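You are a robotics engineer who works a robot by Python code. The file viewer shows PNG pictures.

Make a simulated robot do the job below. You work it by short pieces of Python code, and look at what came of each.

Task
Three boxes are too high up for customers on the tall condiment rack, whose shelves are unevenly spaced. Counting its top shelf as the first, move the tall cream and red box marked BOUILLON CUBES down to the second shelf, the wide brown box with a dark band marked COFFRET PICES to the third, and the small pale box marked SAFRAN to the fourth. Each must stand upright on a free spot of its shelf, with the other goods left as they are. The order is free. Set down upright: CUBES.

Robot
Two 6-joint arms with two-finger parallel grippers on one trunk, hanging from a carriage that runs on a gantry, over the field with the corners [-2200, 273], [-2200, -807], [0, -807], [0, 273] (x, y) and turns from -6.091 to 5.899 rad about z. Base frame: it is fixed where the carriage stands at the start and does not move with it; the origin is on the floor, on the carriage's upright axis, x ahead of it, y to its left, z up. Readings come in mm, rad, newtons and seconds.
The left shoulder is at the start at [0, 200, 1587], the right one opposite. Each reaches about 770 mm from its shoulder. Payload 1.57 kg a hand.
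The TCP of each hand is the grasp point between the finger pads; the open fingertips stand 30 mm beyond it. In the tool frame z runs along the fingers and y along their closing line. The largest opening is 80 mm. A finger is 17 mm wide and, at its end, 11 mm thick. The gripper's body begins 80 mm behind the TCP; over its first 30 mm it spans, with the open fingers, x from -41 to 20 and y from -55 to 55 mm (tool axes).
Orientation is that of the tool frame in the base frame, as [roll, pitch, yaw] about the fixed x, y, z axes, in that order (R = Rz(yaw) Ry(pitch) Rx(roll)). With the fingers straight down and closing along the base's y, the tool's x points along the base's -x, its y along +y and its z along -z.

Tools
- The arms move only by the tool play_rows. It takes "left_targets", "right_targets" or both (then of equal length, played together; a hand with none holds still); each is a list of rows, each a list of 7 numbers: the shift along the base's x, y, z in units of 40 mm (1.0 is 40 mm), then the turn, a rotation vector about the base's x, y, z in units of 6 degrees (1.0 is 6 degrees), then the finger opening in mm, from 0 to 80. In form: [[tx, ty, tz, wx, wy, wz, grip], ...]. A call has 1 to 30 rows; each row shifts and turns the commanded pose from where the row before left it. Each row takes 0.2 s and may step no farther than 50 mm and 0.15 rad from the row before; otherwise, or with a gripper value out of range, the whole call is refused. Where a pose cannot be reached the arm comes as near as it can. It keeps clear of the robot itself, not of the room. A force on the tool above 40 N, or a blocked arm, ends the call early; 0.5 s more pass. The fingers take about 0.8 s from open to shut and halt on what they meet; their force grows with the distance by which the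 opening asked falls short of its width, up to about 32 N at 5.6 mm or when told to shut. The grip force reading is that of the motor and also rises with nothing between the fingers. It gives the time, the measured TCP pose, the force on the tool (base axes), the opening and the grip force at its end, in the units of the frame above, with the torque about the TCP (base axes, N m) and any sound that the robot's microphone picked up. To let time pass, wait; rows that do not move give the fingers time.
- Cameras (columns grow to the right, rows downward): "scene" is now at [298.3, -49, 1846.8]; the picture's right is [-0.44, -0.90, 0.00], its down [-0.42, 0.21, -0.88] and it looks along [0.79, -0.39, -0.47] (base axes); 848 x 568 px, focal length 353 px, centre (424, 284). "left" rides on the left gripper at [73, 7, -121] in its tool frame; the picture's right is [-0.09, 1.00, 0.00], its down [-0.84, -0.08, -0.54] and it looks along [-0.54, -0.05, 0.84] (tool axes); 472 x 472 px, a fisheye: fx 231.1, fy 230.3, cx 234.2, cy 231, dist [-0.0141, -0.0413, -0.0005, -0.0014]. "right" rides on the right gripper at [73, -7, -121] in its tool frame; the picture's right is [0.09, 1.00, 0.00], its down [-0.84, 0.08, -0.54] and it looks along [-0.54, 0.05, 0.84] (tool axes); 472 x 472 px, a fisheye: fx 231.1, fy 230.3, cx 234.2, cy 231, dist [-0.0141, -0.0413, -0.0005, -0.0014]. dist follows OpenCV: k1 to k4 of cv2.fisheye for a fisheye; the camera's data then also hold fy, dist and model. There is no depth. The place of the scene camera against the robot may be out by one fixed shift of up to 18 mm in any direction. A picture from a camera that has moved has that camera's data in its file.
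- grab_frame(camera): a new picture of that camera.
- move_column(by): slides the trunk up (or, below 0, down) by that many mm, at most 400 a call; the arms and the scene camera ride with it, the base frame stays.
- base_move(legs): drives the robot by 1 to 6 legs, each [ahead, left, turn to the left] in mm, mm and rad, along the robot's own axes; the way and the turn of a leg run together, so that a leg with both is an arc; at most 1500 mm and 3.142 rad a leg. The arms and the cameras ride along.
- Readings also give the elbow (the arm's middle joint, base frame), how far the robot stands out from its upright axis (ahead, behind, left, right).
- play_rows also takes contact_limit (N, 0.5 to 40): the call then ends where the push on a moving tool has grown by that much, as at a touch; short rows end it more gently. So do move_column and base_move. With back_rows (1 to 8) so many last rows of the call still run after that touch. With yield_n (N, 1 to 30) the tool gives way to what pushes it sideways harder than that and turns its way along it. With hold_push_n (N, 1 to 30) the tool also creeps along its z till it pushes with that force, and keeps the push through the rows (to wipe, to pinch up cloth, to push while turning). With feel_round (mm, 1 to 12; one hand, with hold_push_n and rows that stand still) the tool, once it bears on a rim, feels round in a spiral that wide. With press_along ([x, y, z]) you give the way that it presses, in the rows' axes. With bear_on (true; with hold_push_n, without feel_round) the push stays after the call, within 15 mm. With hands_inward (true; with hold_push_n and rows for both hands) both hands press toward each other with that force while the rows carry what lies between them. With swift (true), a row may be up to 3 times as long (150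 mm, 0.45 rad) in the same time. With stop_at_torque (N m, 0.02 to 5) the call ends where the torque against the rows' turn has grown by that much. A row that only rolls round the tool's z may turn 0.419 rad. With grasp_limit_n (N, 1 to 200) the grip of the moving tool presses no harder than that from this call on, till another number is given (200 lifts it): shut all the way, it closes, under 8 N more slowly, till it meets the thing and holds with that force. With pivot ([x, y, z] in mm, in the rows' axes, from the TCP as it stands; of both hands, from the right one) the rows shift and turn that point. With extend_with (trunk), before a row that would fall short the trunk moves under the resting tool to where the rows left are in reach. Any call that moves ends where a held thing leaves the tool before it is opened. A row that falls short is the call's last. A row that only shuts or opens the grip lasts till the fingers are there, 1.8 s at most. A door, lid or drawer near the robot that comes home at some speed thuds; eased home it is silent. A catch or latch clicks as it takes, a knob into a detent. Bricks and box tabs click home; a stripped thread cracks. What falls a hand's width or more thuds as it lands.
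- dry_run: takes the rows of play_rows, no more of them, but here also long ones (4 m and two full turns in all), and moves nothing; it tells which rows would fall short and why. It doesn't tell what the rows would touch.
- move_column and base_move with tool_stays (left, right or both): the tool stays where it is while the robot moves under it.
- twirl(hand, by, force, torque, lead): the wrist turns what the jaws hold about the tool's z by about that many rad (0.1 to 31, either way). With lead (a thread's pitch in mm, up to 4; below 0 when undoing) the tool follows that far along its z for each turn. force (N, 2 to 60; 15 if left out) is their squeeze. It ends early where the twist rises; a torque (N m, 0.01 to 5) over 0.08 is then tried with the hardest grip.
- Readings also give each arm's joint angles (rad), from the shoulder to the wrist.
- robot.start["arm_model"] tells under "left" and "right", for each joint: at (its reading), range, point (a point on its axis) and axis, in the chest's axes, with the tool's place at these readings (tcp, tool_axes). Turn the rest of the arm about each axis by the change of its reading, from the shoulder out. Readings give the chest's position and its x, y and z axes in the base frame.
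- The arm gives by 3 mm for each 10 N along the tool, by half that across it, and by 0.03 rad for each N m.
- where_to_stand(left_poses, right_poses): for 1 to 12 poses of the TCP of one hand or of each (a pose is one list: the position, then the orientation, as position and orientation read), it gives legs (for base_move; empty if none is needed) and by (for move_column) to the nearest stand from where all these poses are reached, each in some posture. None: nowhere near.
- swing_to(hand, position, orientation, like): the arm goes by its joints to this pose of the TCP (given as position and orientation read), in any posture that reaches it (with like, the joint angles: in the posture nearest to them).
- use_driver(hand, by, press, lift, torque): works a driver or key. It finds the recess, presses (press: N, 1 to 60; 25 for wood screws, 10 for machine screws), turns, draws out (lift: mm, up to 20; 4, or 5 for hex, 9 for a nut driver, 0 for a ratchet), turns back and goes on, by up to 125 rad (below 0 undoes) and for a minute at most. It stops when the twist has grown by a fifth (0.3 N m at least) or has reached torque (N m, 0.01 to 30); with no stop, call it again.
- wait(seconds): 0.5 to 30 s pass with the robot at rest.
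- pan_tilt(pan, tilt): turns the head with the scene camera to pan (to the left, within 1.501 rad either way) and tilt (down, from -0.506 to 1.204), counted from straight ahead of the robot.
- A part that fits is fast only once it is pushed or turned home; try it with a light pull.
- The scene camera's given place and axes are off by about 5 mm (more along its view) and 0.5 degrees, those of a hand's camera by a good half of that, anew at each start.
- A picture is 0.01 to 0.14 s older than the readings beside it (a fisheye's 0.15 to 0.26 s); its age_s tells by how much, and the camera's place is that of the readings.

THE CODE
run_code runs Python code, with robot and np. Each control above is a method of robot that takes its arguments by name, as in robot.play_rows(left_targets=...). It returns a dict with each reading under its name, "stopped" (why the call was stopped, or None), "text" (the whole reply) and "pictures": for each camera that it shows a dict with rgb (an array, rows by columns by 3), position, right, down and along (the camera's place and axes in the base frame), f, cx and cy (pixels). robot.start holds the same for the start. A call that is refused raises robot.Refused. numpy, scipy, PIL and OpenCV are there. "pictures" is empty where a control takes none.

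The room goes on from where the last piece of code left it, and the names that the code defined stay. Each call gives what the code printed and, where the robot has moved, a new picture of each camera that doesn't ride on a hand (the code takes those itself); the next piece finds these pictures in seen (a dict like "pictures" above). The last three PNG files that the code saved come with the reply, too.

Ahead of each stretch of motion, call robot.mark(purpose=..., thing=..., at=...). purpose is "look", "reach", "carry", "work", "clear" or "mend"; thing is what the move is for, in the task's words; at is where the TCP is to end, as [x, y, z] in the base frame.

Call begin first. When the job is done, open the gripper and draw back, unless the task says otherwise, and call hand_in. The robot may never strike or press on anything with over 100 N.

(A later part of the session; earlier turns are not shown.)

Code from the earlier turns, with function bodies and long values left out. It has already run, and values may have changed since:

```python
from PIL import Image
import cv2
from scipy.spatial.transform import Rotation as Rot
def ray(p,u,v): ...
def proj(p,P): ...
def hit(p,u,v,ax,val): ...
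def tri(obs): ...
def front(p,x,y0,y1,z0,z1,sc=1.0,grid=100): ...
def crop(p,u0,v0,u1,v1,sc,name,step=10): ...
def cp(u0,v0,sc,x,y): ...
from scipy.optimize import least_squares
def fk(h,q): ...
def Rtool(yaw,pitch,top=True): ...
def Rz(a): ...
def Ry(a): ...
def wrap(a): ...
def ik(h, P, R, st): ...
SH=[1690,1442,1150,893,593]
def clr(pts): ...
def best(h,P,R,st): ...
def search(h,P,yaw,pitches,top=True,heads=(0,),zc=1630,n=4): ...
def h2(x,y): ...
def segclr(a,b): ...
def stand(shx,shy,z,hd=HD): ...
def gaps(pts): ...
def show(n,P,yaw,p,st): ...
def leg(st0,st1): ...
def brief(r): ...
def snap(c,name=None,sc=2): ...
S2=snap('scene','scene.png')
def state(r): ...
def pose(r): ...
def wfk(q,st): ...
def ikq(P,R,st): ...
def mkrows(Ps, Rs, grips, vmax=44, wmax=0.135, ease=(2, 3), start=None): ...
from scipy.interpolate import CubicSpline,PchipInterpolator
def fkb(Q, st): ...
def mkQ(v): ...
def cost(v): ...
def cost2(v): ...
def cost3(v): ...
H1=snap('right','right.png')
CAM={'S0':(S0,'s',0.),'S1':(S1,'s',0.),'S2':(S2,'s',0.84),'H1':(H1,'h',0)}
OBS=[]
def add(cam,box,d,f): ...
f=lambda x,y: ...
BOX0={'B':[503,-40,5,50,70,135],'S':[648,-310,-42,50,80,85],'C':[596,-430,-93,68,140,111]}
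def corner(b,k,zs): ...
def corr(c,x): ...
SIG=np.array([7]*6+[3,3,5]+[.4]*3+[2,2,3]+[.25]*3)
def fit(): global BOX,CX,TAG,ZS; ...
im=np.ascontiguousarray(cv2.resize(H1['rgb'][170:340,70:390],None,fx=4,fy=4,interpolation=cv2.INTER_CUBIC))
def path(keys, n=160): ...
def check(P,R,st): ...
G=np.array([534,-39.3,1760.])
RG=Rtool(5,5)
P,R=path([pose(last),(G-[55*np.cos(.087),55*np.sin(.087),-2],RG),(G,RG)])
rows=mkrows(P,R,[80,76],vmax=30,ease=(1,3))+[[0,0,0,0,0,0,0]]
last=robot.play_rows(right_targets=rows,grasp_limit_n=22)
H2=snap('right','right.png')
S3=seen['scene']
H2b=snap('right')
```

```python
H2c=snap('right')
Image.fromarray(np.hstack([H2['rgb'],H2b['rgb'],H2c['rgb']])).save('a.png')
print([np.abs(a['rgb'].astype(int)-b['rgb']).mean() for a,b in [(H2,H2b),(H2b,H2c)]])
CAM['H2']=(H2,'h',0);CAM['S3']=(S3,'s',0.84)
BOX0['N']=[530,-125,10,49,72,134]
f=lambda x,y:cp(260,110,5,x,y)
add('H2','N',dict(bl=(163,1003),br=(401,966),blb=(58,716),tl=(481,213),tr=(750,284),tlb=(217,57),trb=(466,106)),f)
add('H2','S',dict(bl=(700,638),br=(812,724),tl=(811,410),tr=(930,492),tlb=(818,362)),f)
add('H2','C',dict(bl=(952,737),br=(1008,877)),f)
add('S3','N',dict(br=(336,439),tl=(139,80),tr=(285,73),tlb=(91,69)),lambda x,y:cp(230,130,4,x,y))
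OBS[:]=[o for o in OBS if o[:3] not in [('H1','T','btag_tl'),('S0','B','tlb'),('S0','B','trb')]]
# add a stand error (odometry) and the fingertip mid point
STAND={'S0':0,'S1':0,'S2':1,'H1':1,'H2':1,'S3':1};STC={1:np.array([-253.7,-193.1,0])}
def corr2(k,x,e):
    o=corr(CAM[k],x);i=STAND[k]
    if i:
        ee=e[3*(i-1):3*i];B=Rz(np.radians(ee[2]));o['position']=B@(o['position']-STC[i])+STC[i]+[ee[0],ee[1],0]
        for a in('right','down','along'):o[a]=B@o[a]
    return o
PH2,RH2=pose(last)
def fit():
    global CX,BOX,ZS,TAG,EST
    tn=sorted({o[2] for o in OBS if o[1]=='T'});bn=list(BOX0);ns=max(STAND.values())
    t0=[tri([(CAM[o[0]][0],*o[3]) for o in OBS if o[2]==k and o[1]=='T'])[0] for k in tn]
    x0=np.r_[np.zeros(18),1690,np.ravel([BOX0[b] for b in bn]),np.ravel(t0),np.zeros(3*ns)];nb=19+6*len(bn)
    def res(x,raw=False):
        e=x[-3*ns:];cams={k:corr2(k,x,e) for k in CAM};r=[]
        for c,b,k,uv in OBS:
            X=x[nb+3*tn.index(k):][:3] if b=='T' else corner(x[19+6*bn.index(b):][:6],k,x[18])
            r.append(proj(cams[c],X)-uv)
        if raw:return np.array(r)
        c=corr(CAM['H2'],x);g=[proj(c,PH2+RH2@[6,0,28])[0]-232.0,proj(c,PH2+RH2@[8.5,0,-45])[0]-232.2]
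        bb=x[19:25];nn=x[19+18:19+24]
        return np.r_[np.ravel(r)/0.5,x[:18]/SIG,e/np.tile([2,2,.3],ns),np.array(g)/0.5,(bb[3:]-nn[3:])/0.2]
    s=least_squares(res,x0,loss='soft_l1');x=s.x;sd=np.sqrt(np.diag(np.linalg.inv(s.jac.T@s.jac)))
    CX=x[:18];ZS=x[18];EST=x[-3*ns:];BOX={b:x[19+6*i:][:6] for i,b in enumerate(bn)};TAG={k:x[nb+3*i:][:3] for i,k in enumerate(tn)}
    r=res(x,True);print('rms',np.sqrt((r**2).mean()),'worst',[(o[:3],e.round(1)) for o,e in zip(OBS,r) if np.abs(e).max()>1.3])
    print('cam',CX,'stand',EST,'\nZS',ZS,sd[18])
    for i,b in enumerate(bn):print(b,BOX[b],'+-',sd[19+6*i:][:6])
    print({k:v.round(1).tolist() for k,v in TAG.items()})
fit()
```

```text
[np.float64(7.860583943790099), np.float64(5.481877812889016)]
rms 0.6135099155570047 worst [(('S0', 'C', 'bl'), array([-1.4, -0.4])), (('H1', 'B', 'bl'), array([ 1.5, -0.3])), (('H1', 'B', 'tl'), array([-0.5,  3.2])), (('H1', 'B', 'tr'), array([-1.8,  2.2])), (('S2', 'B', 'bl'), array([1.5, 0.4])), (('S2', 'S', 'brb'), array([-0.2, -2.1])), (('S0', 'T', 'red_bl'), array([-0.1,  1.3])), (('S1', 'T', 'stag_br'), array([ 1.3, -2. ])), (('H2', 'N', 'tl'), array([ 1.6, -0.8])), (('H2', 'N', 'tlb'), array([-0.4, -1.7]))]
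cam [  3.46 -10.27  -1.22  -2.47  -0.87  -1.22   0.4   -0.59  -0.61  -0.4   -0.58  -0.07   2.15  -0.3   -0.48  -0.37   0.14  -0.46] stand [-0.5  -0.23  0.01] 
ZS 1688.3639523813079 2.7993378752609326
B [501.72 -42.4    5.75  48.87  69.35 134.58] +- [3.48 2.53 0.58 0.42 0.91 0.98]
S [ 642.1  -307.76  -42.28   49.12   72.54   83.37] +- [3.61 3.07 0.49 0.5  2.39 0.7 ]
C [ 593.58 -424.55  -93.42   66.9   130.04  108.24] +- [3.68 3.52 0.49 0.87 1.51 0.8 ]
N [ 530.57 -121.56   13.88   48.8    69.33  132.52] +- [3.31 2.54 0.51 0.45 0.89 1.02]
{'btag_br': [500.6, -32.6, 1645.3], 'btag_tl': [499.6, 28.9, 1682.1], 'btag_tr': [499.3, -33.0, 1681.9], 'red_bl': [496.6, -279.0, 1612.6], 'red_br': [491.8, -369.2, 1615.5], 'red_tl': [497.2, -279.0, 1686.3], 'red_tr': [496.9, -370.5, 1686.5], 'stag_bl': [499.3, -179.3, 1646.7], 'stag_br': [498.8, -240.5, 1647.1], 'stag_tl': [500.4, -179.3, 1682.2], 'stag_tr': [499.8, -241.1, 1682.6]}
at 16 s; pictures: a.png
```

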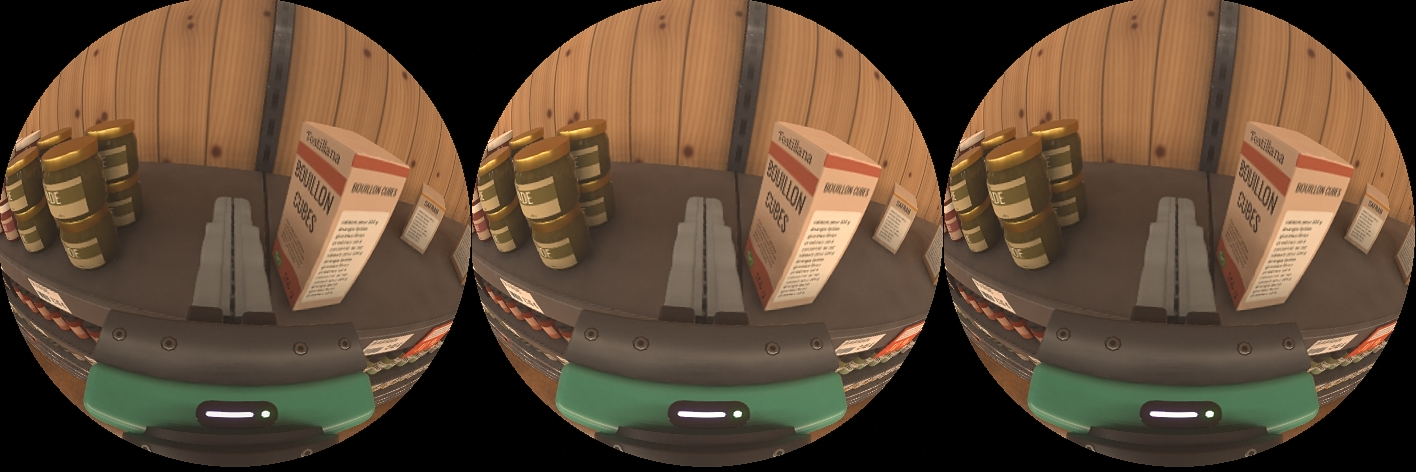

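```python
def show(n,P,yaw,p,st):
    b=ikq(P,Rtool(yaw,p),st)
    print(n,None if b is None else (b[0].round(2).tolist(),'margin %.2f D %.0f'%(b[1],b[3]),gaps(b[2]).round().tolist()))
    return b
st=state(last)
for dx,dy in [(10,-100),(20,-130)]:
    s2=(st[0]+dx,st[1]+dy,st[2],st[3]);print(dx,dy)
    show('pre',[456,-140,1762],14,3,s2);show('G',[563,-114,1757],14,3,s2);show('out',[425,-160,1775],3,3,s2);show('preplace',[425,-180,1530],0,3,s2);show('place',[570,-180,1510],0,3,s2)
```

```text
10 -100
pre ([0.24, 1.37, 0.0, 1.47, 2.77, 1.34, 0.11], 'margin 0.09 D 446', [363.0, 306.0, 236.0, 126.0])
G ([0.31, 1.74, 0.0, 0.39, 2.67, 0.67, 0.39], 'margin 0.19 D 541', [341.0, 292.0, 135.0, 42.0])
out ([0.13, 1.39, 0.0, 1.52, 2.48, 1.44, 0.14], 'margin 0.38 D 438', [378.0, 323.0, 273.0, 162.0])
preplace ([0.15, 0.68, 0.0, 1.82, 2.36, 1.14, 0.43], 'margin 0.50 D 386', [428.0, 378.0, 277.0, 163.0])
place ([0.33, 1.02, 0.0, 0.97, 2.26, 0.68, 0.78], 'margin 0.60 D 508', [366.0, 304.0, 135.0, 41.0])
20 -130
pre ([0.16, 1.39, 0.0, 1.41, 2.69, 1.31, 0.15], 'margin 0.17 D 455', [364.0, 308.0, 236.0, 126.0])
G None
out ([0.06, 1.41, 0.0, 1.45, 2.4, 1.41, 0.19], 'margin 0.46 D 449', [378.0, 326.0, 274.0, 162.0])
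preplace ([0.07, 0.71, 0.0, 1.75, 2.28, 1.15, 0.5], 'margin 0.59 D 399', [422.0, 374.0, 277.0, 163.0])
place ([0.27, 1.05, 0.0, 0.9, 2.16, 0.7, 0.89], 'margin 0.70 D 515', [360.0, 300.0, 135.0, 41.0])
at 16 s; pictures: none, as the robot has not moved
```

```python
s2=(st[0]+45,st[1]-120,st[2],st[3])
show('pre',[456,-140,1762],14,3,s2);show('G',[563,-114,1757],14,3,s2);show('preplace',[425,-180,1530],0,3,s2);show('place',[570,-180,1510],0,3,s2)
P,R=path([pose(last),([470,-34,1761],Rtool(8,4)),([411,-20,1762],Rtool(14,3))]);check(P,R,st)
rows=mkrows(P,R,[0,0,30,80],vmax=35,ease=(1,1));print(np.round(rows,2))
robot.mark(purpose="mend",thing="box marked BOUILLON CUBES",at=[456,-140,1762])
last=robot.play_rows(right_targets=rows);brief(last)
last=robot.base_move(legs=[leg(state(last),s2)]);brief(last)
H3=snap('right','right.png')
```

```text
pre ([0.14, 1.35, 0.0, 1.56, 2.68, 1.41, 0.1], 'margin 0.18 D 432', [342.0, 291.0, 234.0, 126.0])
G ([0.24, 1.58, 0.0, 0.79, 2.68, 0.91, 0.31], 'margin 0.18 D 523', [316.0, 261.0, 135.0, 42.0])
preplace ([0.05, 0.66, 0.0, 1.89, 2.27, 1.21, 0.45], 'margin 0.59 D 374', [407.0, 363.0, 277.0, 163.0])
place ([0.26, 0.94, 0.0, 1.16, 2.27, 0.8, 0.73], 'margin 0.59 D 489', [348.0, 289.0, 135.0, 41.0])
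min margin 0.18, D 432..530, gaps [355. 302. 169.  65.] q end [0.14 1.35 0.   1.56 2.68 1.41 0.1 ]
[[-0.39  0.02  0.01 -0.01 -0.03  0.07  0.  ]
 [-0.78  0.08  0.02 -0.01 -0.07  0.24  3.75]
 [-0.78  0.12  0.02  0.   -0.08  0.34 26.25]
 [-0.77  0.18  0.01  0.02 -0.08  0.52 61.25]
 [-0.38  0.11  0.01  0.01 -0.05  0.32 80.  ]]
{'stopped': None, 't': 17.4, 'right_position': [411.7, -21.5, 1760.7], 'right_orientation': [3.105, -1.522, 0.275], 'right_wrist_force': [-1.0, -0.9, -0.2], 'right_wrist_torque': [0.03, 0.0, 0.03], 'right_opening': 80.1, 'right_gripper_force': 0.1, 'right_joint angles': [0.141, 1.344, 0.0, 1.559, 2.676, 1.405, 0.105], 'right_elbow': [124.8, -129.7, 1550.9], 'robot x, y, heading': [-252.1, -194.9, 0.845], 'chest position': [-253.7, -193.1, 1586.6], 'trunk travel left (down, up)': [-587.0, 49.0]}
>> ["right joints allow a turn about the tool's z of: [2.793, -2.967]"]
{'stopped': None, 't': 18.9, 'right_position': [453.7, -131.4, 1760.6], 'right_orientation': [3.11, -1.523, 0.281], 'right_wrist_force': [0.1, -0.7, -0.7], 'right_wrist_torque': [0.01, 0.0, -0.03], 'right_opening': 80.1, 'right_gripper_force': 0.1, 'right_joint angles': [0.141, 1.346, 0.0, 1.559, 2.674, 1.408, 0.105], 'right_elbow': [169.9, -242.0, 1551.4], 'robot x, y, heading': [-208.6, -306.5, 0.855], 'chest position': [-209.1, -310.8, 1586.8], 'trunk travel left (down, up)': [-586.0, 50.0]}
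at 19 s; pictures: scene, right.png
```

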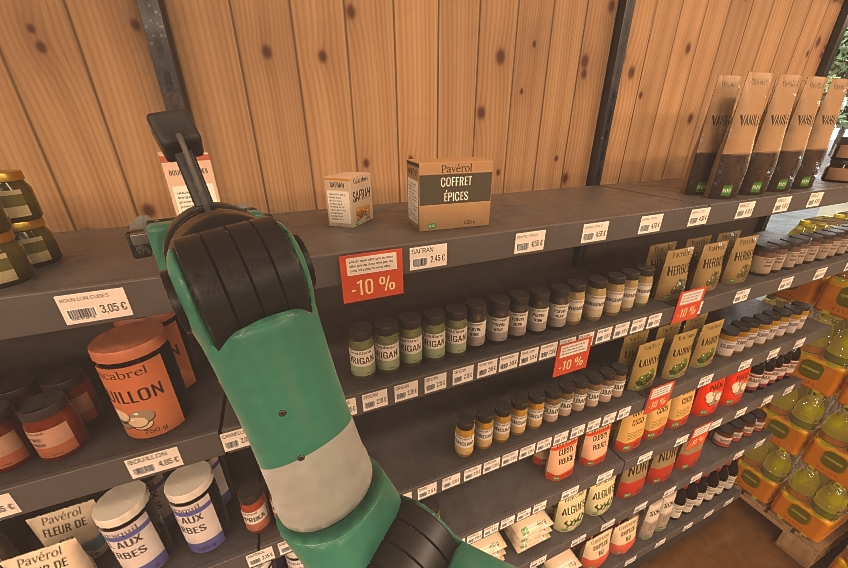

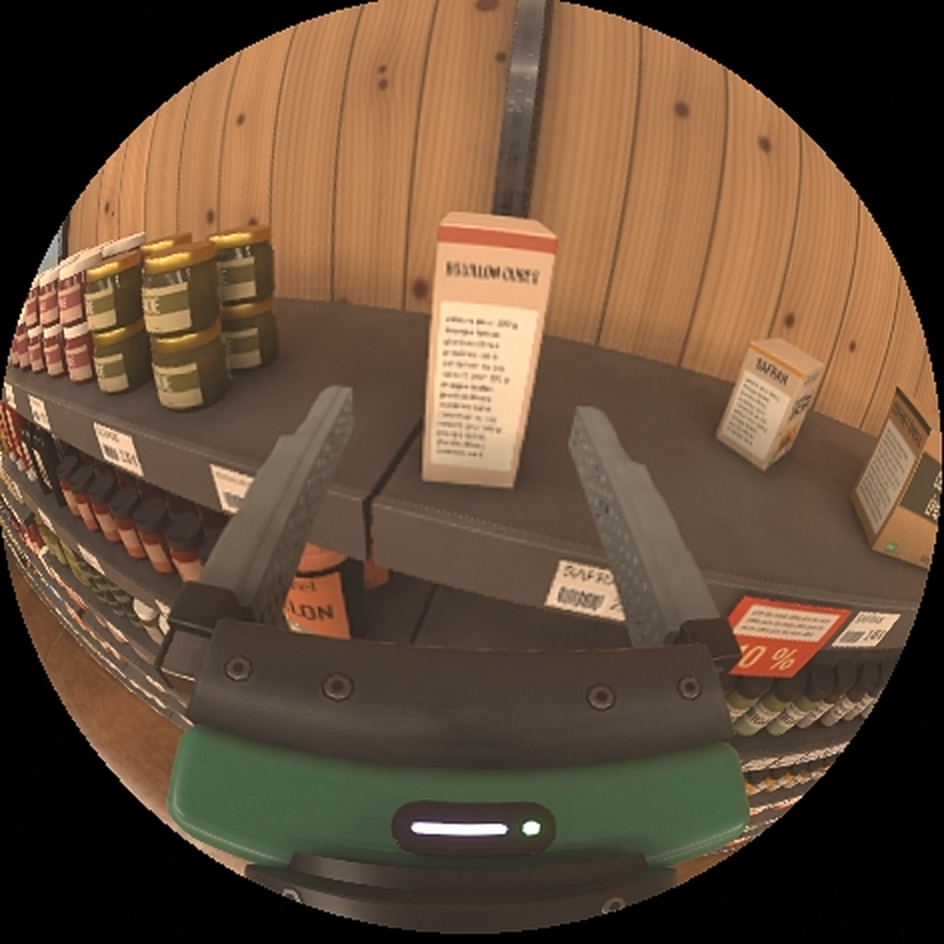

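```python
def overlay(p,t,name,boxes,sc=3,hd=0.85):
    c=corr((p,t,hd),CX);im=np.ascontiguousarray(cv2.resize(p['rgb'],None,fx=sc,fy=sc,interpolation=cv2.INTER_CUBIC))
    for b,zs in boxes:
        for a,e in [('bl','br'),('br','brb'),('brb','blb'),('blb','bl'),('tl','tr'),('tr','trb'),('trb','tlb'),('tlb','tl'),('bl','tl'),('br','tr'),('brb','trb'),('blb','tlb')]:
            uv=proj(c,np.linspace(corner(b,a,zs),corner(b,e,zs),10));cv2.polylines(im,[((uv+.5)*sc).astype(np.int32)],False,(0,255,255),1)
    Image.fromarray(im).save(name)
H3=snap('right');S4=seen['scene']
overlay(H3,'h','a.png',[(BOX[k],ZS) for k in 'NSC'])
```

```text
at 19 s; pictures: a.png
```

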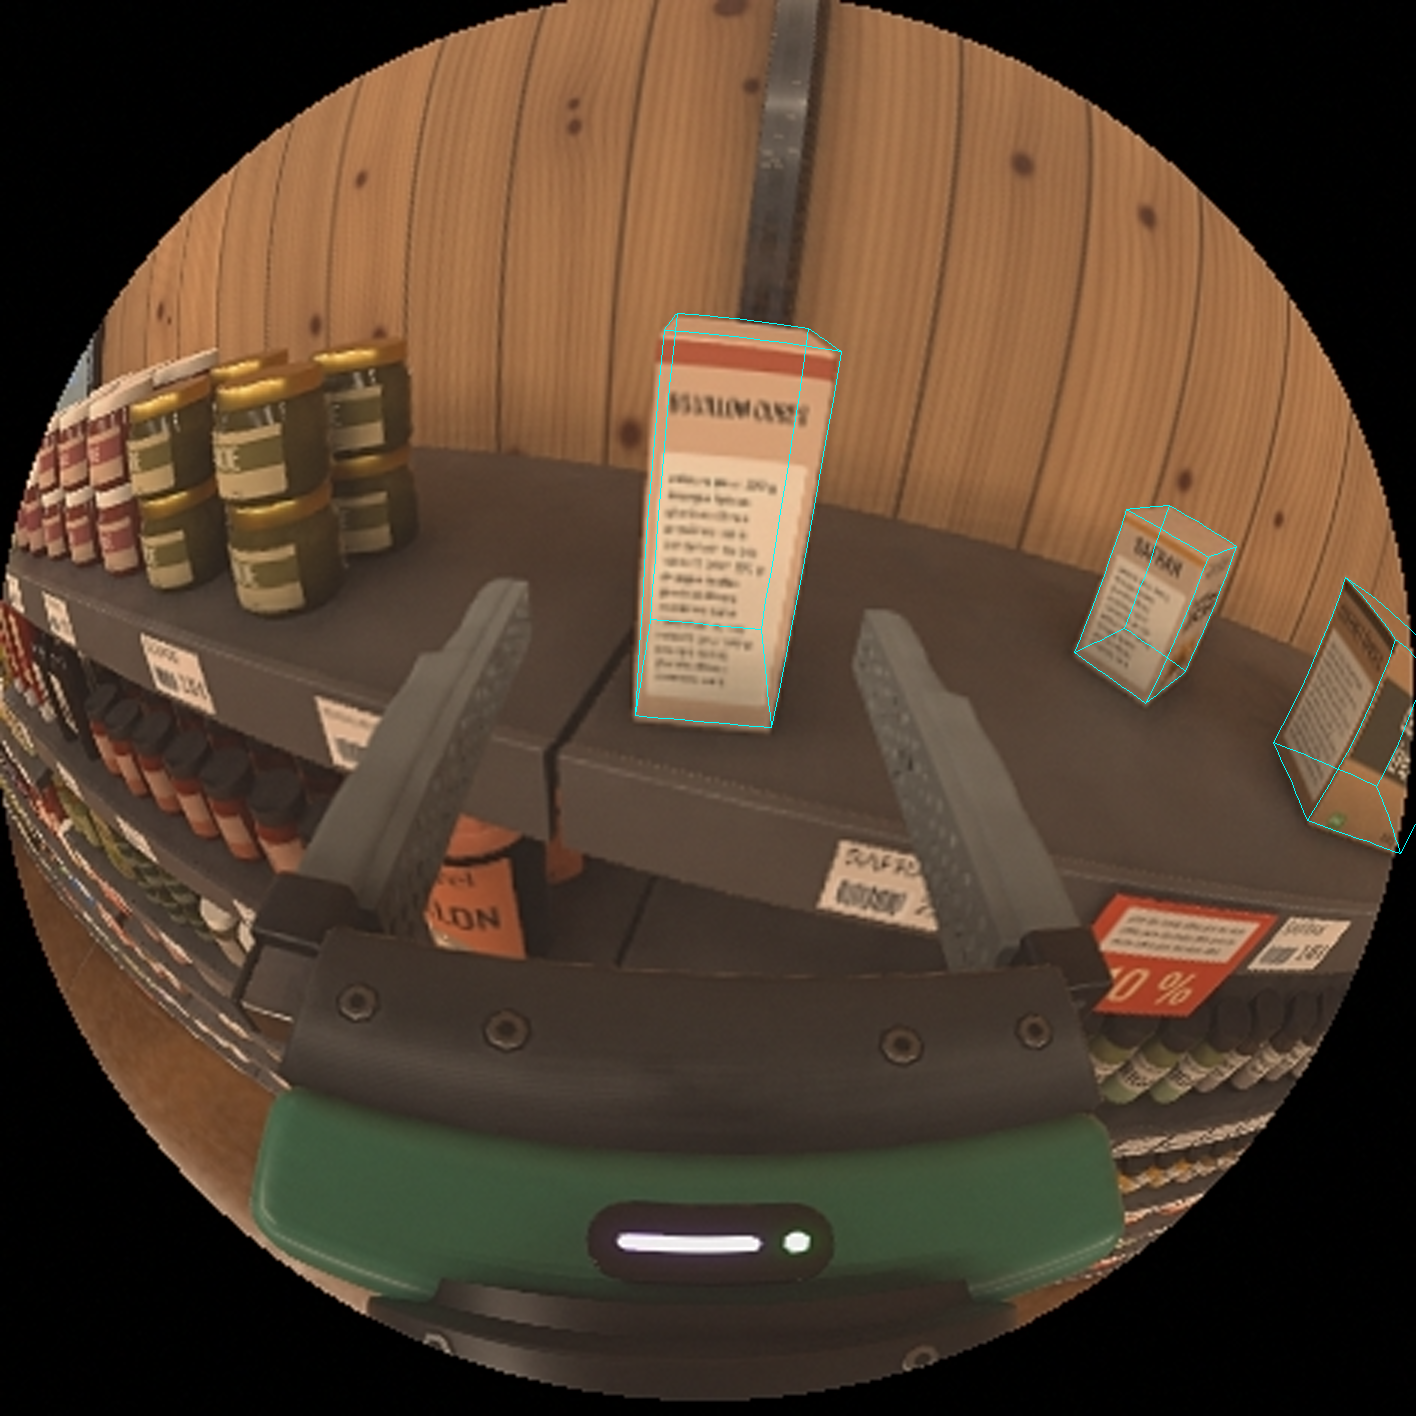

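```python
G=np.array([561.5,-113.3,1756.]);RG=Rtool(14,3);dv=RG[:,2]
P,R=path([pose(last),(G-60*dv,RG),(G,RG)]);check(P,R,state(last))
rows=mkrows(P,R,[80,80],vmax=28,ease=(1,3));print(len(rows))
robot.mark(purpose="reach",thing="box marked BOUILLON CUBES",at=G.tolist())
last=robot.play_rows(right_targets=rows);brief(last)
H4=snap('right','right.png')
```

```text
min margin 0.14, D 432..520, gaps [316. 260. 136.  42.] q end [0.25 1.56 0.   0.83 2.69 0.93 0.3 ]
6
{'stopped': None, 't': 20.7, 'right_position': [562.4, -114.1, 1757.2], 'right_orientation': [3.098, -1.518, 0.29], 'right_wrist_force': [0.3, 1.1, -1.4], 'right_wrist_torque': [0.02, -0.01, -0.01], 'right_opening': 80.1, 'right_gripper_force': 0.1, 'right_joint angles': [0.255, 1.566, 0.0, 0.831, 2.7, 0.93, 0.291], 'right_elbow': [191.2, -272.7, 1617.2], 'robot x, y, heading': [-208.5, -306.9, 0.855], 'chest position': [-208.9, -311.2, 1586.8], 'trunk travel left (down, up)': [-586.0, 50.0]}
>> ["right joints allow a turn about the tool's z of: [2.618, -3.316]"]
at 21 s; pictures: scene, right.png
```

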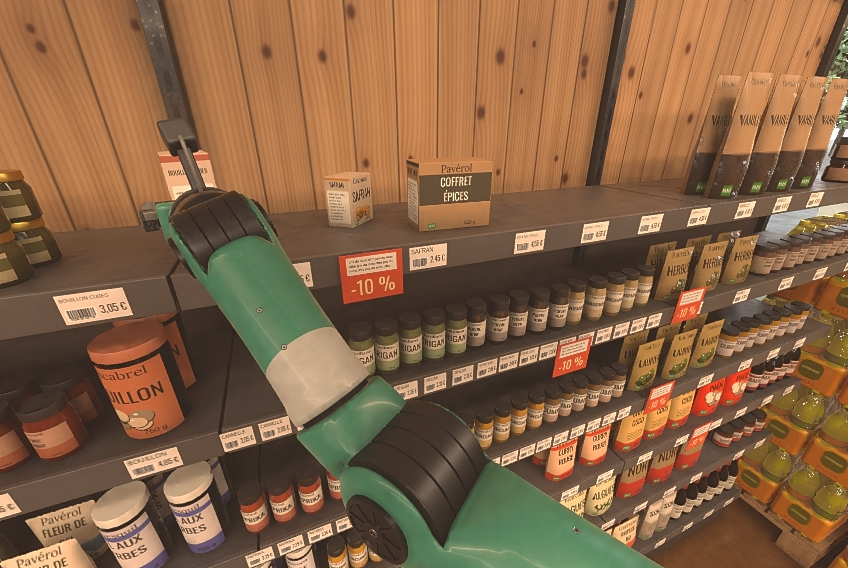

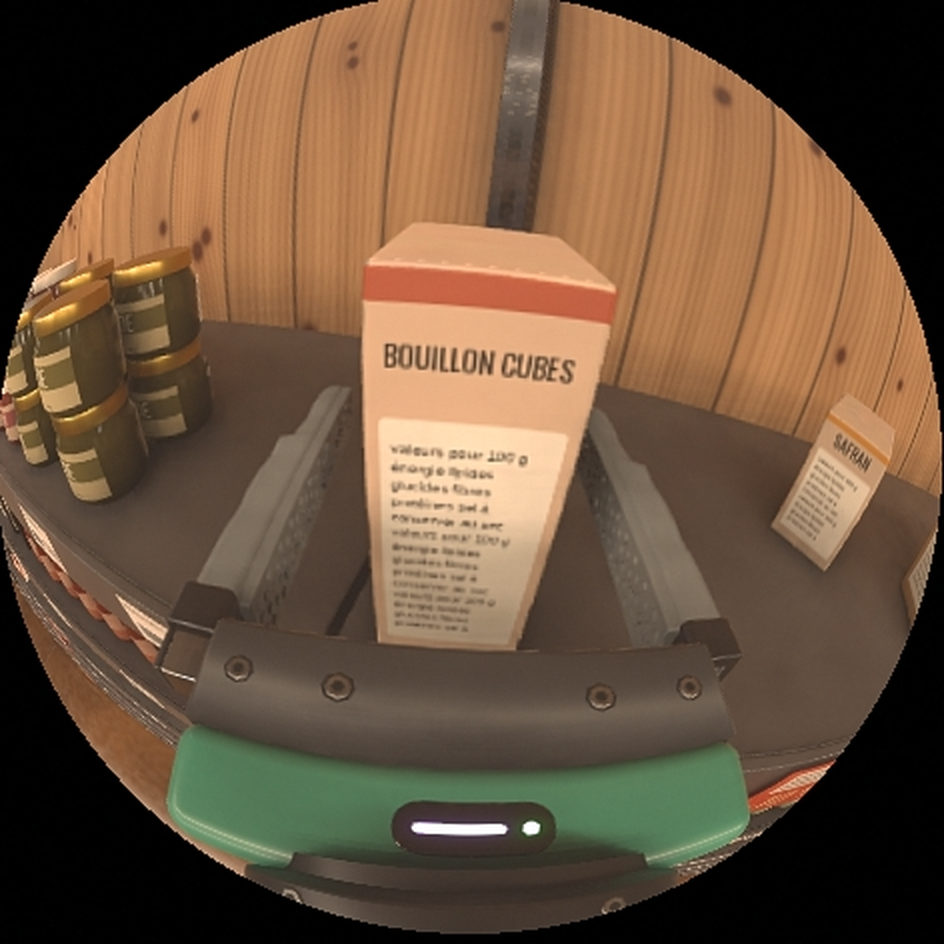

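```python
last=robot.play_rows(right_targets=[[0,0,0,0,0,0,0]],grasp_limit_n=22);brief(last)
GB=pose(last)
Image.fromarray(front(corr((S2,'s',.84),CX),499,-900,100,800,1750,1.2,50)).save('a.png')
Image.fromarray(front(corr((S4,'s',.85),CX),499,-900,100,800,1750,1.2,50)).save('b.png')
```

```text
{'stopped': None, 't': 22.5, 'right_position': [562.5, -114.3, 1757.3], 'right_orientation': [3.126, -1.519, 0.262], 'right_wrist_force': [0.4, 0.2, 0.3], 'right_wrist_torque': [0.02, 0.01, -0.01], 'right_opening': 48.9, 'right_gripper_force': 19.9, 'right_joint angles': [0.255, 1.567, 0.0, 0.829, 2.7, 0.93, 0.293], 'right_elbow': [191.2, -272.7, 1617.2], 'robot x, y, heading': [-208.5, -306.9, 0.855], 'chest position': [-208.9, -311.2, 1586.8], 'trunk travel left (down, up)': [-586.0, 50.0]}
>> ["right joints allow a turn about the tool's z of: [2.618, -3.316]"]
at 23 s; pictures: scene, a.png, b.png
```

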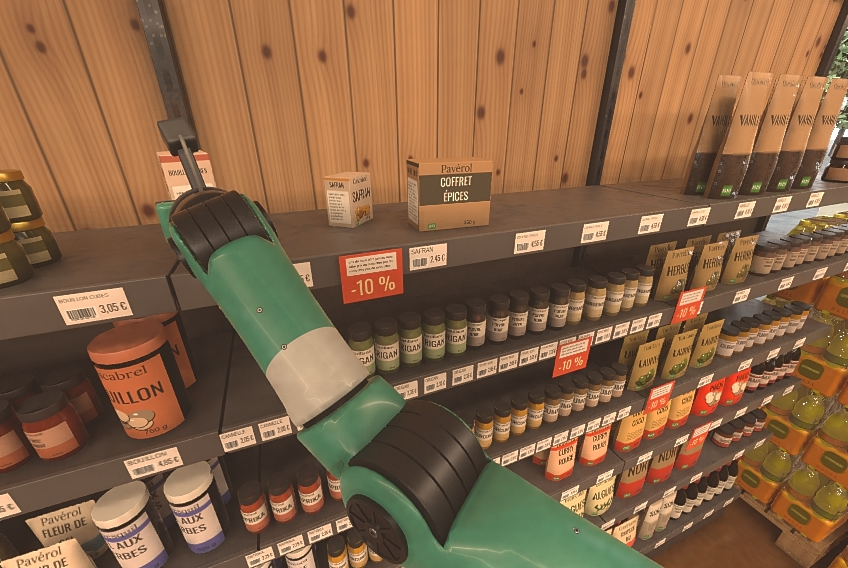

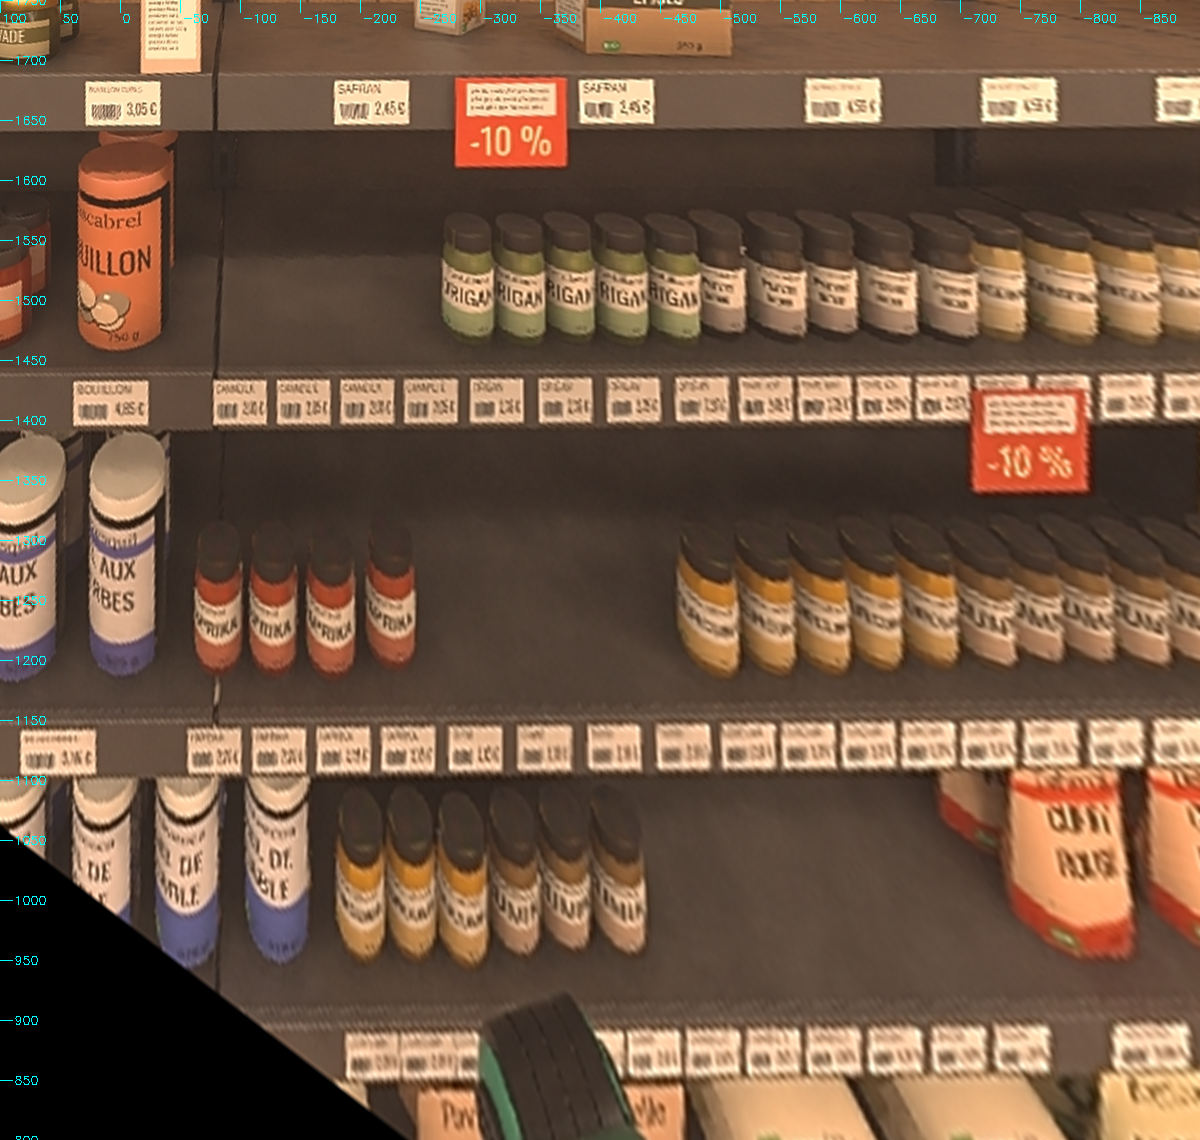

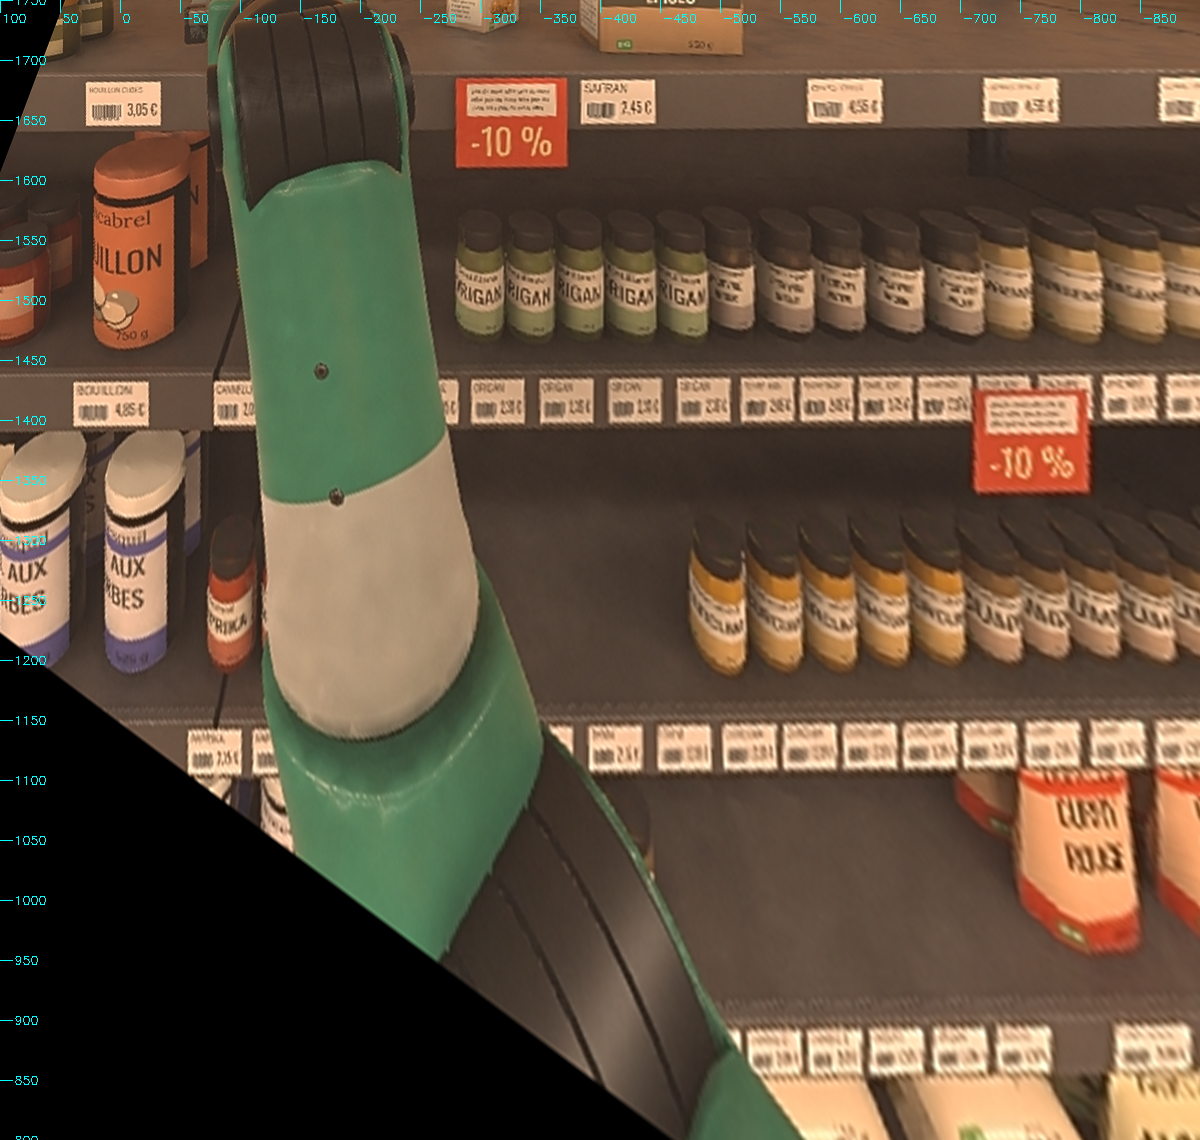

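```python
P0,R0_=GB
def turn(R,deg): return Rz(np.radians(deg))@R
keys=[(P0,R0_),(P0+[-14,-3,16],R0_),([470,-140,1776],turn(R0_,-4)),([422,-158,1738],turn(R0_,-9)),([416,-174,1590],turn(R0_,-14)),([445,-180,1536],turn(R0_,-14)),([540,-180,1529],turn(R0_,-14)),([566,-180,1518],turn(R0_,-14))]
P,R=path(keys);check(P,R,state(last))
def boxclr(P,R,G,b,zs):
    # least distance of the held box's edges to the shelves along the path
    c=[corner(b,k,zs) for k in('bl','br','blb','brb','tl','tr','tlb','trb')];L=np.concatenate([np.linspace(c[i],c[j],12) for i,j in[(0,2),(1,3),(4,6),(5,7),(2,6),(3,7)]]);L=(L-G[0])@G[1];o=[]
    for p,r in zip(P,R):
        X=L@r.T+p;o.append(min(np.hypot(np.maximum(498-X[:,0],0),np.maximum(np.maximum(X[:,2]-z,z-46-X[:,2]),0)).min() for z in SH))
    return np.array(o)
SH=[1689,1439,1149,897,593]
print(boxclr(P,R,GB,BOX['N'],1689)[::6].round())
rows=mkrows(P,R,[0,0],vmax=36,ease=(3,3));print(len(rows),robot.dry_run(right_targets=rows)['text'])
```

```text
min margin 0.15, D 367..520, gaps [315. 259. 136.  42.] q end [0.27 0.93 0.   1.21 2.31 0.83 0.68]
[ 0. 16. 17. 18. 18. 19. 18. 16. 28. 37. 39. 41. 42. 43. 44. 45. 45. 45. 43. 42. 36. 28. 26. 25. 24. 22. 15.]
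18 every row is in reach
at 23 s; pictures: scene
```

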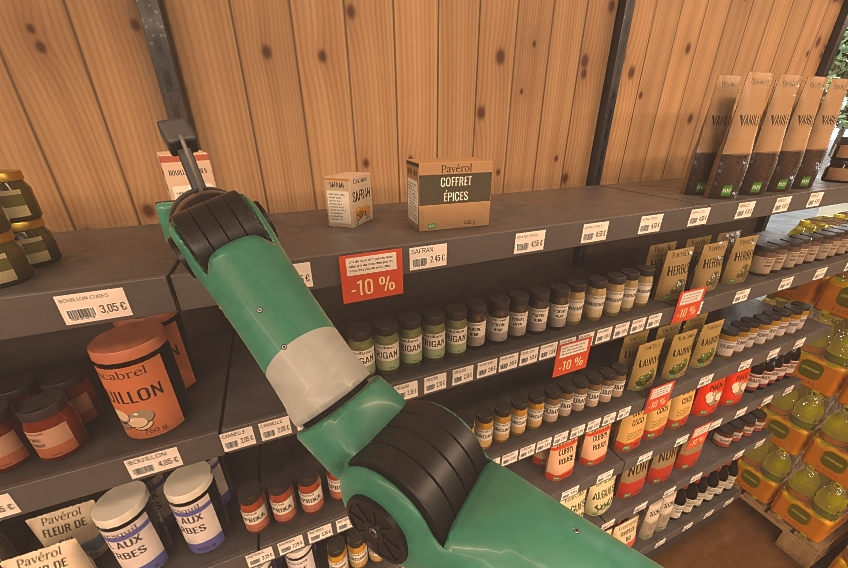

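```python
keys=[(P0,R0_),(P0+[-12,-3,18],R0_),([455,-143,1779],turn(R0_,-4)),([417,-158,1745],turn(R0_,-9)),([414,-174,1590],turn(R0_,-14)),([445,-180,1537],turn(R0_,-14)),([540,-180,1530],turn(R0_,-14)),([566,-180,1517],turn(R0_,-14))]
P,R=path(keys);check(P,R,state(last));print(boxclr(P,R,GB,BOX['N'],1689)[::6].round())
rows=mkrows(P,R,[0,0],vmax=34,ease=(3,3));print(len(rows))
robot.mark(purpose="carry",thing="box marked BOUILLON CUBES",at=[566,-180,1507])
last=robot.play_rows(right_targets=rows);brief(last)
H5=snap('right','right.png')
```

```text
min margin 0.15, D 366..520, gaps [315. 259. 136.  43.] q end [0.27 0.92 0.   1.21 2.3  0.82 0.68]
[ 0. 18. 19. 20. 21. 22. 22. 24. 32. 42. 43. 44. 45. 46. 47. 47. 47. 47. 45. 43. 39. 29. 27. 26. 25. 23. 15.]
19
{'stopped': None, 't': 26.8, 'right_position': [567.1, -180.2, 1516.1], 'right_orientation': [3.122, -1.513, 0.021], 'right_wrist_force': [0.2, 0.0, -1.5], 'right_wrist_torque': [0.02, 0.04, 0.0], 'right_opening': 48.9, 'right_gripper_force': 19.7, 'right_joint angles': [0.272, 0.923, 0.0, 1.213, 2.306, 0.831, 0.677], 'right_elbow': [161.6, -299.9, 1430.2], 'robot x, y, heading': [-208.5, -306.9, 0.855], 'chest position': [-209.0, -311.2, 1586.8], 'trunk travel left (down, up)': [-586.0, 50.0]}
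>> ["right joints allow a turn about the tool's z of: [2.269, -3.665]"]
at 27 s; pictures: scene, right.png
```

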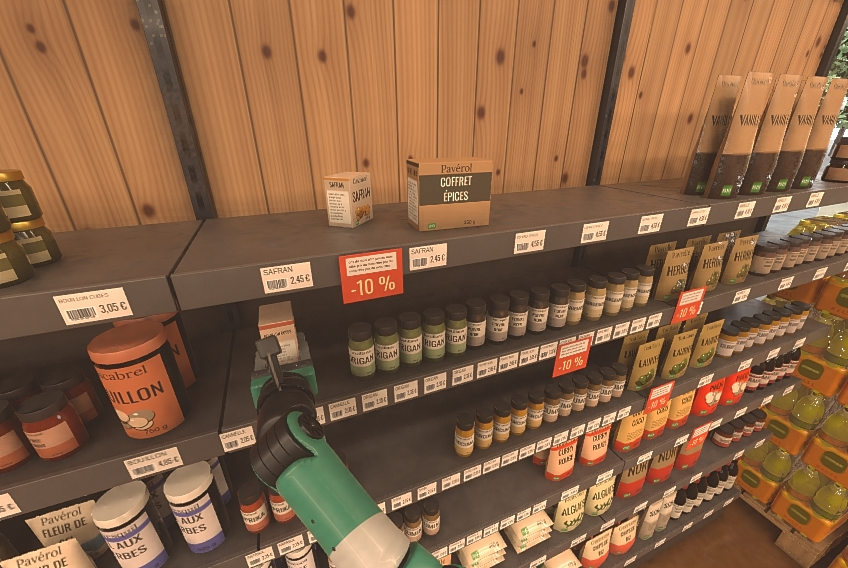

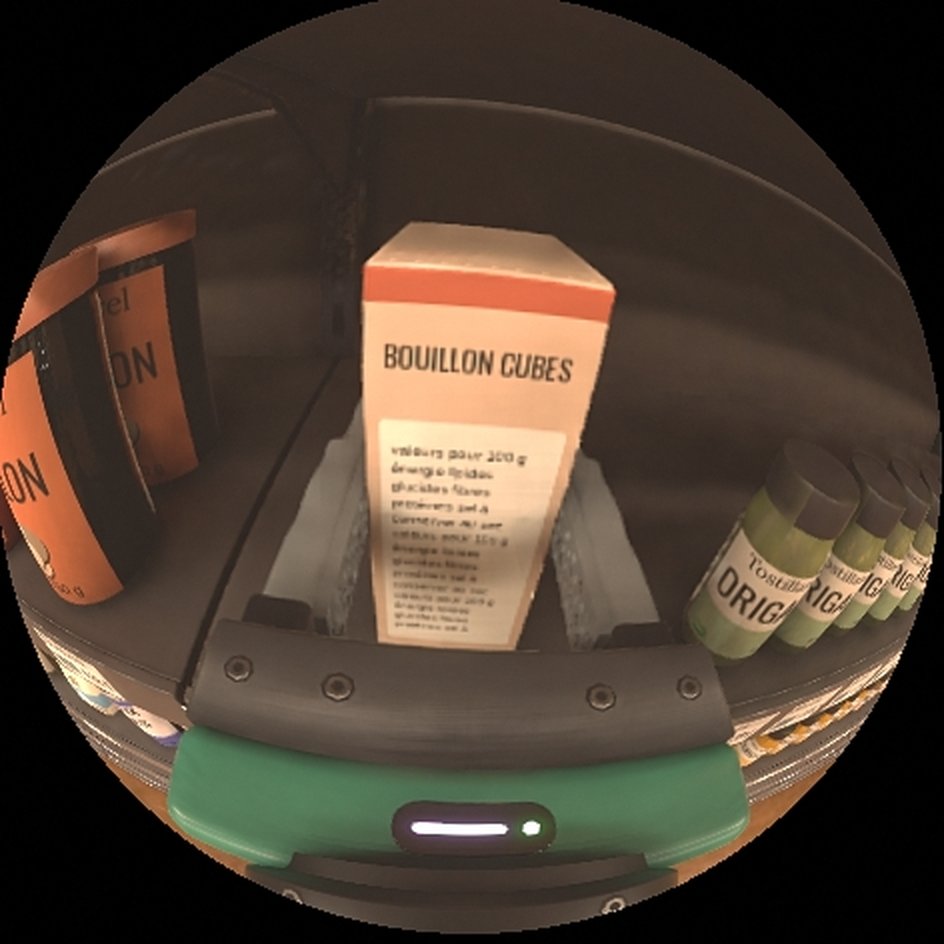

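```python
rows=[[0,0,-d/40,0,0,0,0] for d in [3,2.5,2,1.5,1.5,1.5,1.5,1.5,1.5]]
last=robot.play_rows(right_targets=rows,contact_limit=3);brief(last)
```

```text
{'stopped': "stopped in row 7 (right hand): the force on the tool changed by as much as was asked; the commanded pose now lies on the row's line, as far along as the tool got", 't': 28.7, 'right_position': [566.4, -180.3, 1507.9], 'right_orientation': [3.128, -1.519, 0.012], 'right_wrist_force': [-0.6, 0.5, -0.2], 'right_wrist_torque': [0.01, -0.08, 0.01], 'right_opening': 48.9, 'right_gripper_force': 19.8, 'right_joint angles': [0.271, 0.911, 0.0, 1.199, 2.281, 0.81, 0.709], 'right_elbow': [160.1, -300.3, 1430.4], 'robot x, y, heading': [-208.5, -306.9, 0.855], 'chest position': [-208.8, -311.2, 1586.8], 'trunk travel left (down, up)': [-586.0, 50.0]}
>> ["right joints allow a turn about the tool's z of: [2.269, -3.665]", "stopped in row 7 (right hand): the force on the tool changed by as much as was asked; the commanded pose now lies on the row's line, as far along as the tool got"]
at 29 s; pictures: scene
```

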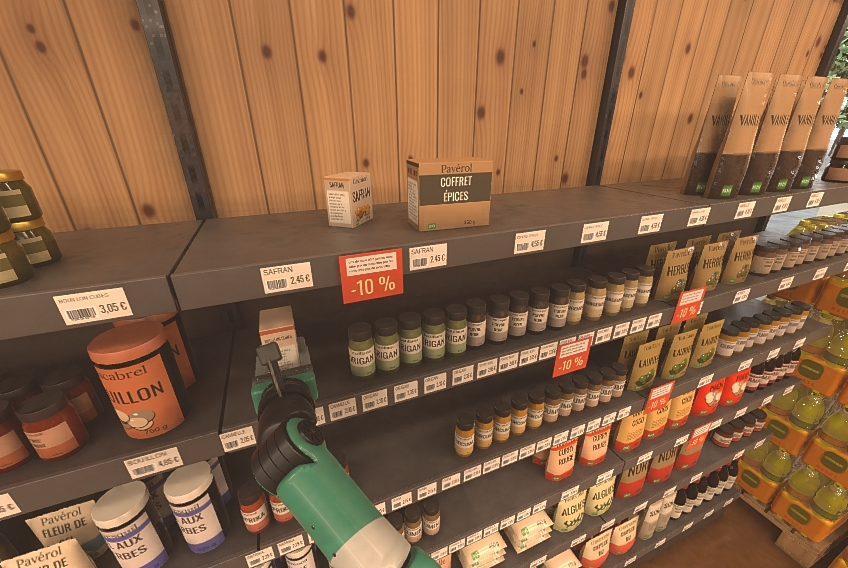

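```python
def shoulder(st): return np.array([st[0]+199.6*np.sin(st[2]),st[1]-199.6*np.cos(st[2]),st[3]])
st=state(last);print(st,shoulder(st))
GS=np.array([666.4,-330,1738.]);RS=Rtool(-42.3,18)
for sx,sy in [(40,-240),(45,-280),(55,-300),(60,-340)]:
    s2=stand(sx,sy,1587,st[2]);print(sx,sy,np.round(s2,2))
    show(' G',GS,-42.3,18,s2);show(' lift',GS+[-12,8,18],-42.3,18,s2);show(' pre',GS-95*RS[:,2],-42.3,18,s2);show(' pre2',[545,-235,1765],-42.3,18,s2)
```

```text
(-208.8, -311.2, 0.8515422040692072, 1586.8) [ -58.64 -442.7  1586.8 ]
40 -240 [-110.16 -108.5     0.85 1587.  ]
 G ([0.74, 1.65, 0.0, 0.83, 2.33, 1.43, 0.49], 'margin 0.52 D 520', [176.0, 113.0, 28.0, 41.0])
 lift ([0.72, 1.68, 0.0, 0.85, 2.32, 1.47, 0.46], 'margin 0.49 D 518', [176.0, 115.0, 43.0, 59.0])
 pre ([0.57, 1.6, 0.0, 1.17, 2.19, 1.68, 0.31], 'margin 0.33 D 486', [185.0, 121.0, 68.0, 70.0])
 pre2 ([0.45, 1.53, 0.0, 1.44, 2.04, 1.81, 0.16], 'margin 0.20 D 451', [199.0, 134.0, 96.0, 72.0])
45 -280 [-105.16 -148.5     0.85 1587.  ]
 G ([0.65, 1.65, 0.0, 0.81, 2.26, 1.46, 0.53], 'margin 0.51 D 521', [174.0, 112.0, 29.0, 41.0])
 lift ([0.63, 1.69, 0.0, 0.82, 2.24, 1.5, 0.51], 'margin 0.48 D 520', [174.0, 115.0, 44.0, 59.0])
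 pre ([0.48, 1.62, 0.0, 1.11, 2.11, 1.69, 0.37], 'margin 0.32 D 493', [186.0, 125.0, 71.0, 70.0])
 pre2 ([0.35, 1.55, 0.0, 1.36, 1.96, 1.8, 0.23], 'margin 0.20 D 462', [203.0, 142.0, 102.0, 72.0])
55 -300 [ -95.16 -168.5     0.85 1587.  ]
 G ([0.61, 1.63, 0.0, 0.87, 2.22, 1.51, 0.52], 'margin 0.50 D 517', [167.0, 104.0, 24.0, 41.0])
 lift ([0.58, 1.67, 0.0, 0.88, 2.21, 1.54, 0.49], 'margin 0.46 D 516', [167.0, 108.0, 39.0, 59.0])
 pre ([0.43, 1.61, 0.0, 1.12, 2.06, 1.71, 0.37], 'margin 0.30 D 492', [181.0, 121.0, 69.0, 70.0])
 pre2 ([0.29, 1.55, 0.0, 1.35, 1.91, 1.81, 0.24], 'margin 0.19 D 464', [200.0, 141.0, 102.0, 72.0])
60 -340 [ -90.16 -208.5     0.85 1587.  ]
 G ([0.52, 1.66, 0.0, 0.79, 2.15, 1.52, 0.59], 'margin 0.49 D 523', [167.0, 108.0, 28.0, 41.0])
 lift ([0.5, 1.7, 0.0, 0.79, 2.13, 1.55, 0.57], 'margin 0.46 D 523', [168.0, 112.0, 44.0, 59.0])
 pre ([0.34, 1.65, 0.0, 1.01, 1.99, 1.71, 0.46], 'margin 0.30 D 504', [185.0, 129.0, 76.0, 70.0])
 pre2 ([0.2, 1.58, 0.0, 1.23, 1.84, 1.81, 0.34], 'margin 0.20 D 480', [205.0, 150.0, 109.0, 72.0])
at 29 s; pictures: none, as the robot has not moved
```

```python
def handpts(g=80):
    o=[[sx*9,sy*(g/2+13),z] for sx in(-1,1) for sy in(-1,1) for z in(30,0,-40)]
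    o+=[[x,y,z] for x in(-41,20) for y in(-60,0,60) for z in(-80,-110)]+[[x,y,-150] for x in(-45,45) for y in(-45,45)]
    o+=[[x,y,z] for x in(60,98) for y in(-27,13) for z in(-105,-140)]
    return np.array(o,float)
def handclr(P,R,g=80):
    L=handpts(g);o=[]
    for p,r in zip(P,R):
        X=L@r.T+p;o.append(min(np.hypot(np.maximum(498-X[:,0],0),np.maximum(np.maximum(X[:,2]-z,z-46-X[:,2]),0)).min() for z in SH))
    return np.array(o)
P0,R0_=pose(last)
keys=[(P0,R0_),(P0+[-75,0,3],R0_),([428,-200,1545],Rtool(-3,4)),([418,-290,1660],Rtool(-20,10)),([441,-398,1768],Rtool(-42.3,20))]
P,R=path(keys);check(P,R,st);print(handclr(P,R)[::6].round())
rows=[[0,0,0,0,0,0,76]]+mkrows(P,R,[76,76],vmax=42,ease=(2,2));print(len(rows),robot.dry_run(right_targets=rows)['text'])
```

```text
min margin 0.17, D 357..484, gaps [302. 244. 139.  43.] q end [0.35 1.59 0.   1.32 1.98 1.83 0.24]
[35. 48. 59. 60. 62. 67. 79. 93. 96. 87. 76. 65. 55. 45. 38. 35. 34. 32. 30. 28. 28. 26. 27. 32. 39. 47. 56.]
14 every row is in reach
at 29 s; pictures: scene
```

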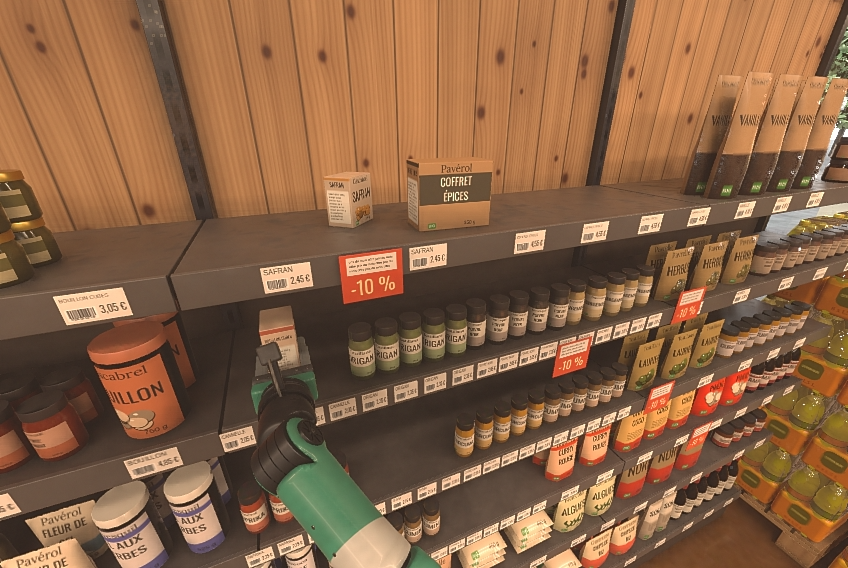

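```python
Pe=np.array([440,-184,1520.])
P,R=path([(P0,R0_),(P0+[-75,0,3],R0_),(Pe,R0_)])
rows=[[0,0,0,0,0,0,76]]+mkrows(P,R,[76,76],vmax=36,ease=(2,1))
robot.mark(purpose="clear",thing="box marked BOUILLON CUBES",at=Pe.tolist())
last=robot.play_rows(right_targets=rows);brief(last)
H6=snap('right','right.png')
```

```text
{'stopped': None, 't': 31.1, 'right_position': [438.7, -183.6, 1518.8], 'right_orientation': [3.116, -1.52, 0.025], 'right_wrist_force': [0.3, -0.5, -0.6], 'right_wrist_torque': [0.0, 0.03, -0.01], 'right_opening': 76.0, 'right_gripper_force': 0.1, 'right_joint angles': [0.094, 0.641, 0.0, 1.85, 2.297, 1.162, 0.468], 'right_elbow': [93.1, -297.7, 1365.1], 'robot x, y, heading': [-208.5, -306.9, 0.855], 'chest position': [-208.9, -311.2, 1586.8], 'trunk travel left (down, up)': [-586.0, 50.0]}
>> ["right joints allow a turn about the tool's z of: [2.443, -3.491]"]
at 31 s; pictures: scene, right.png
```

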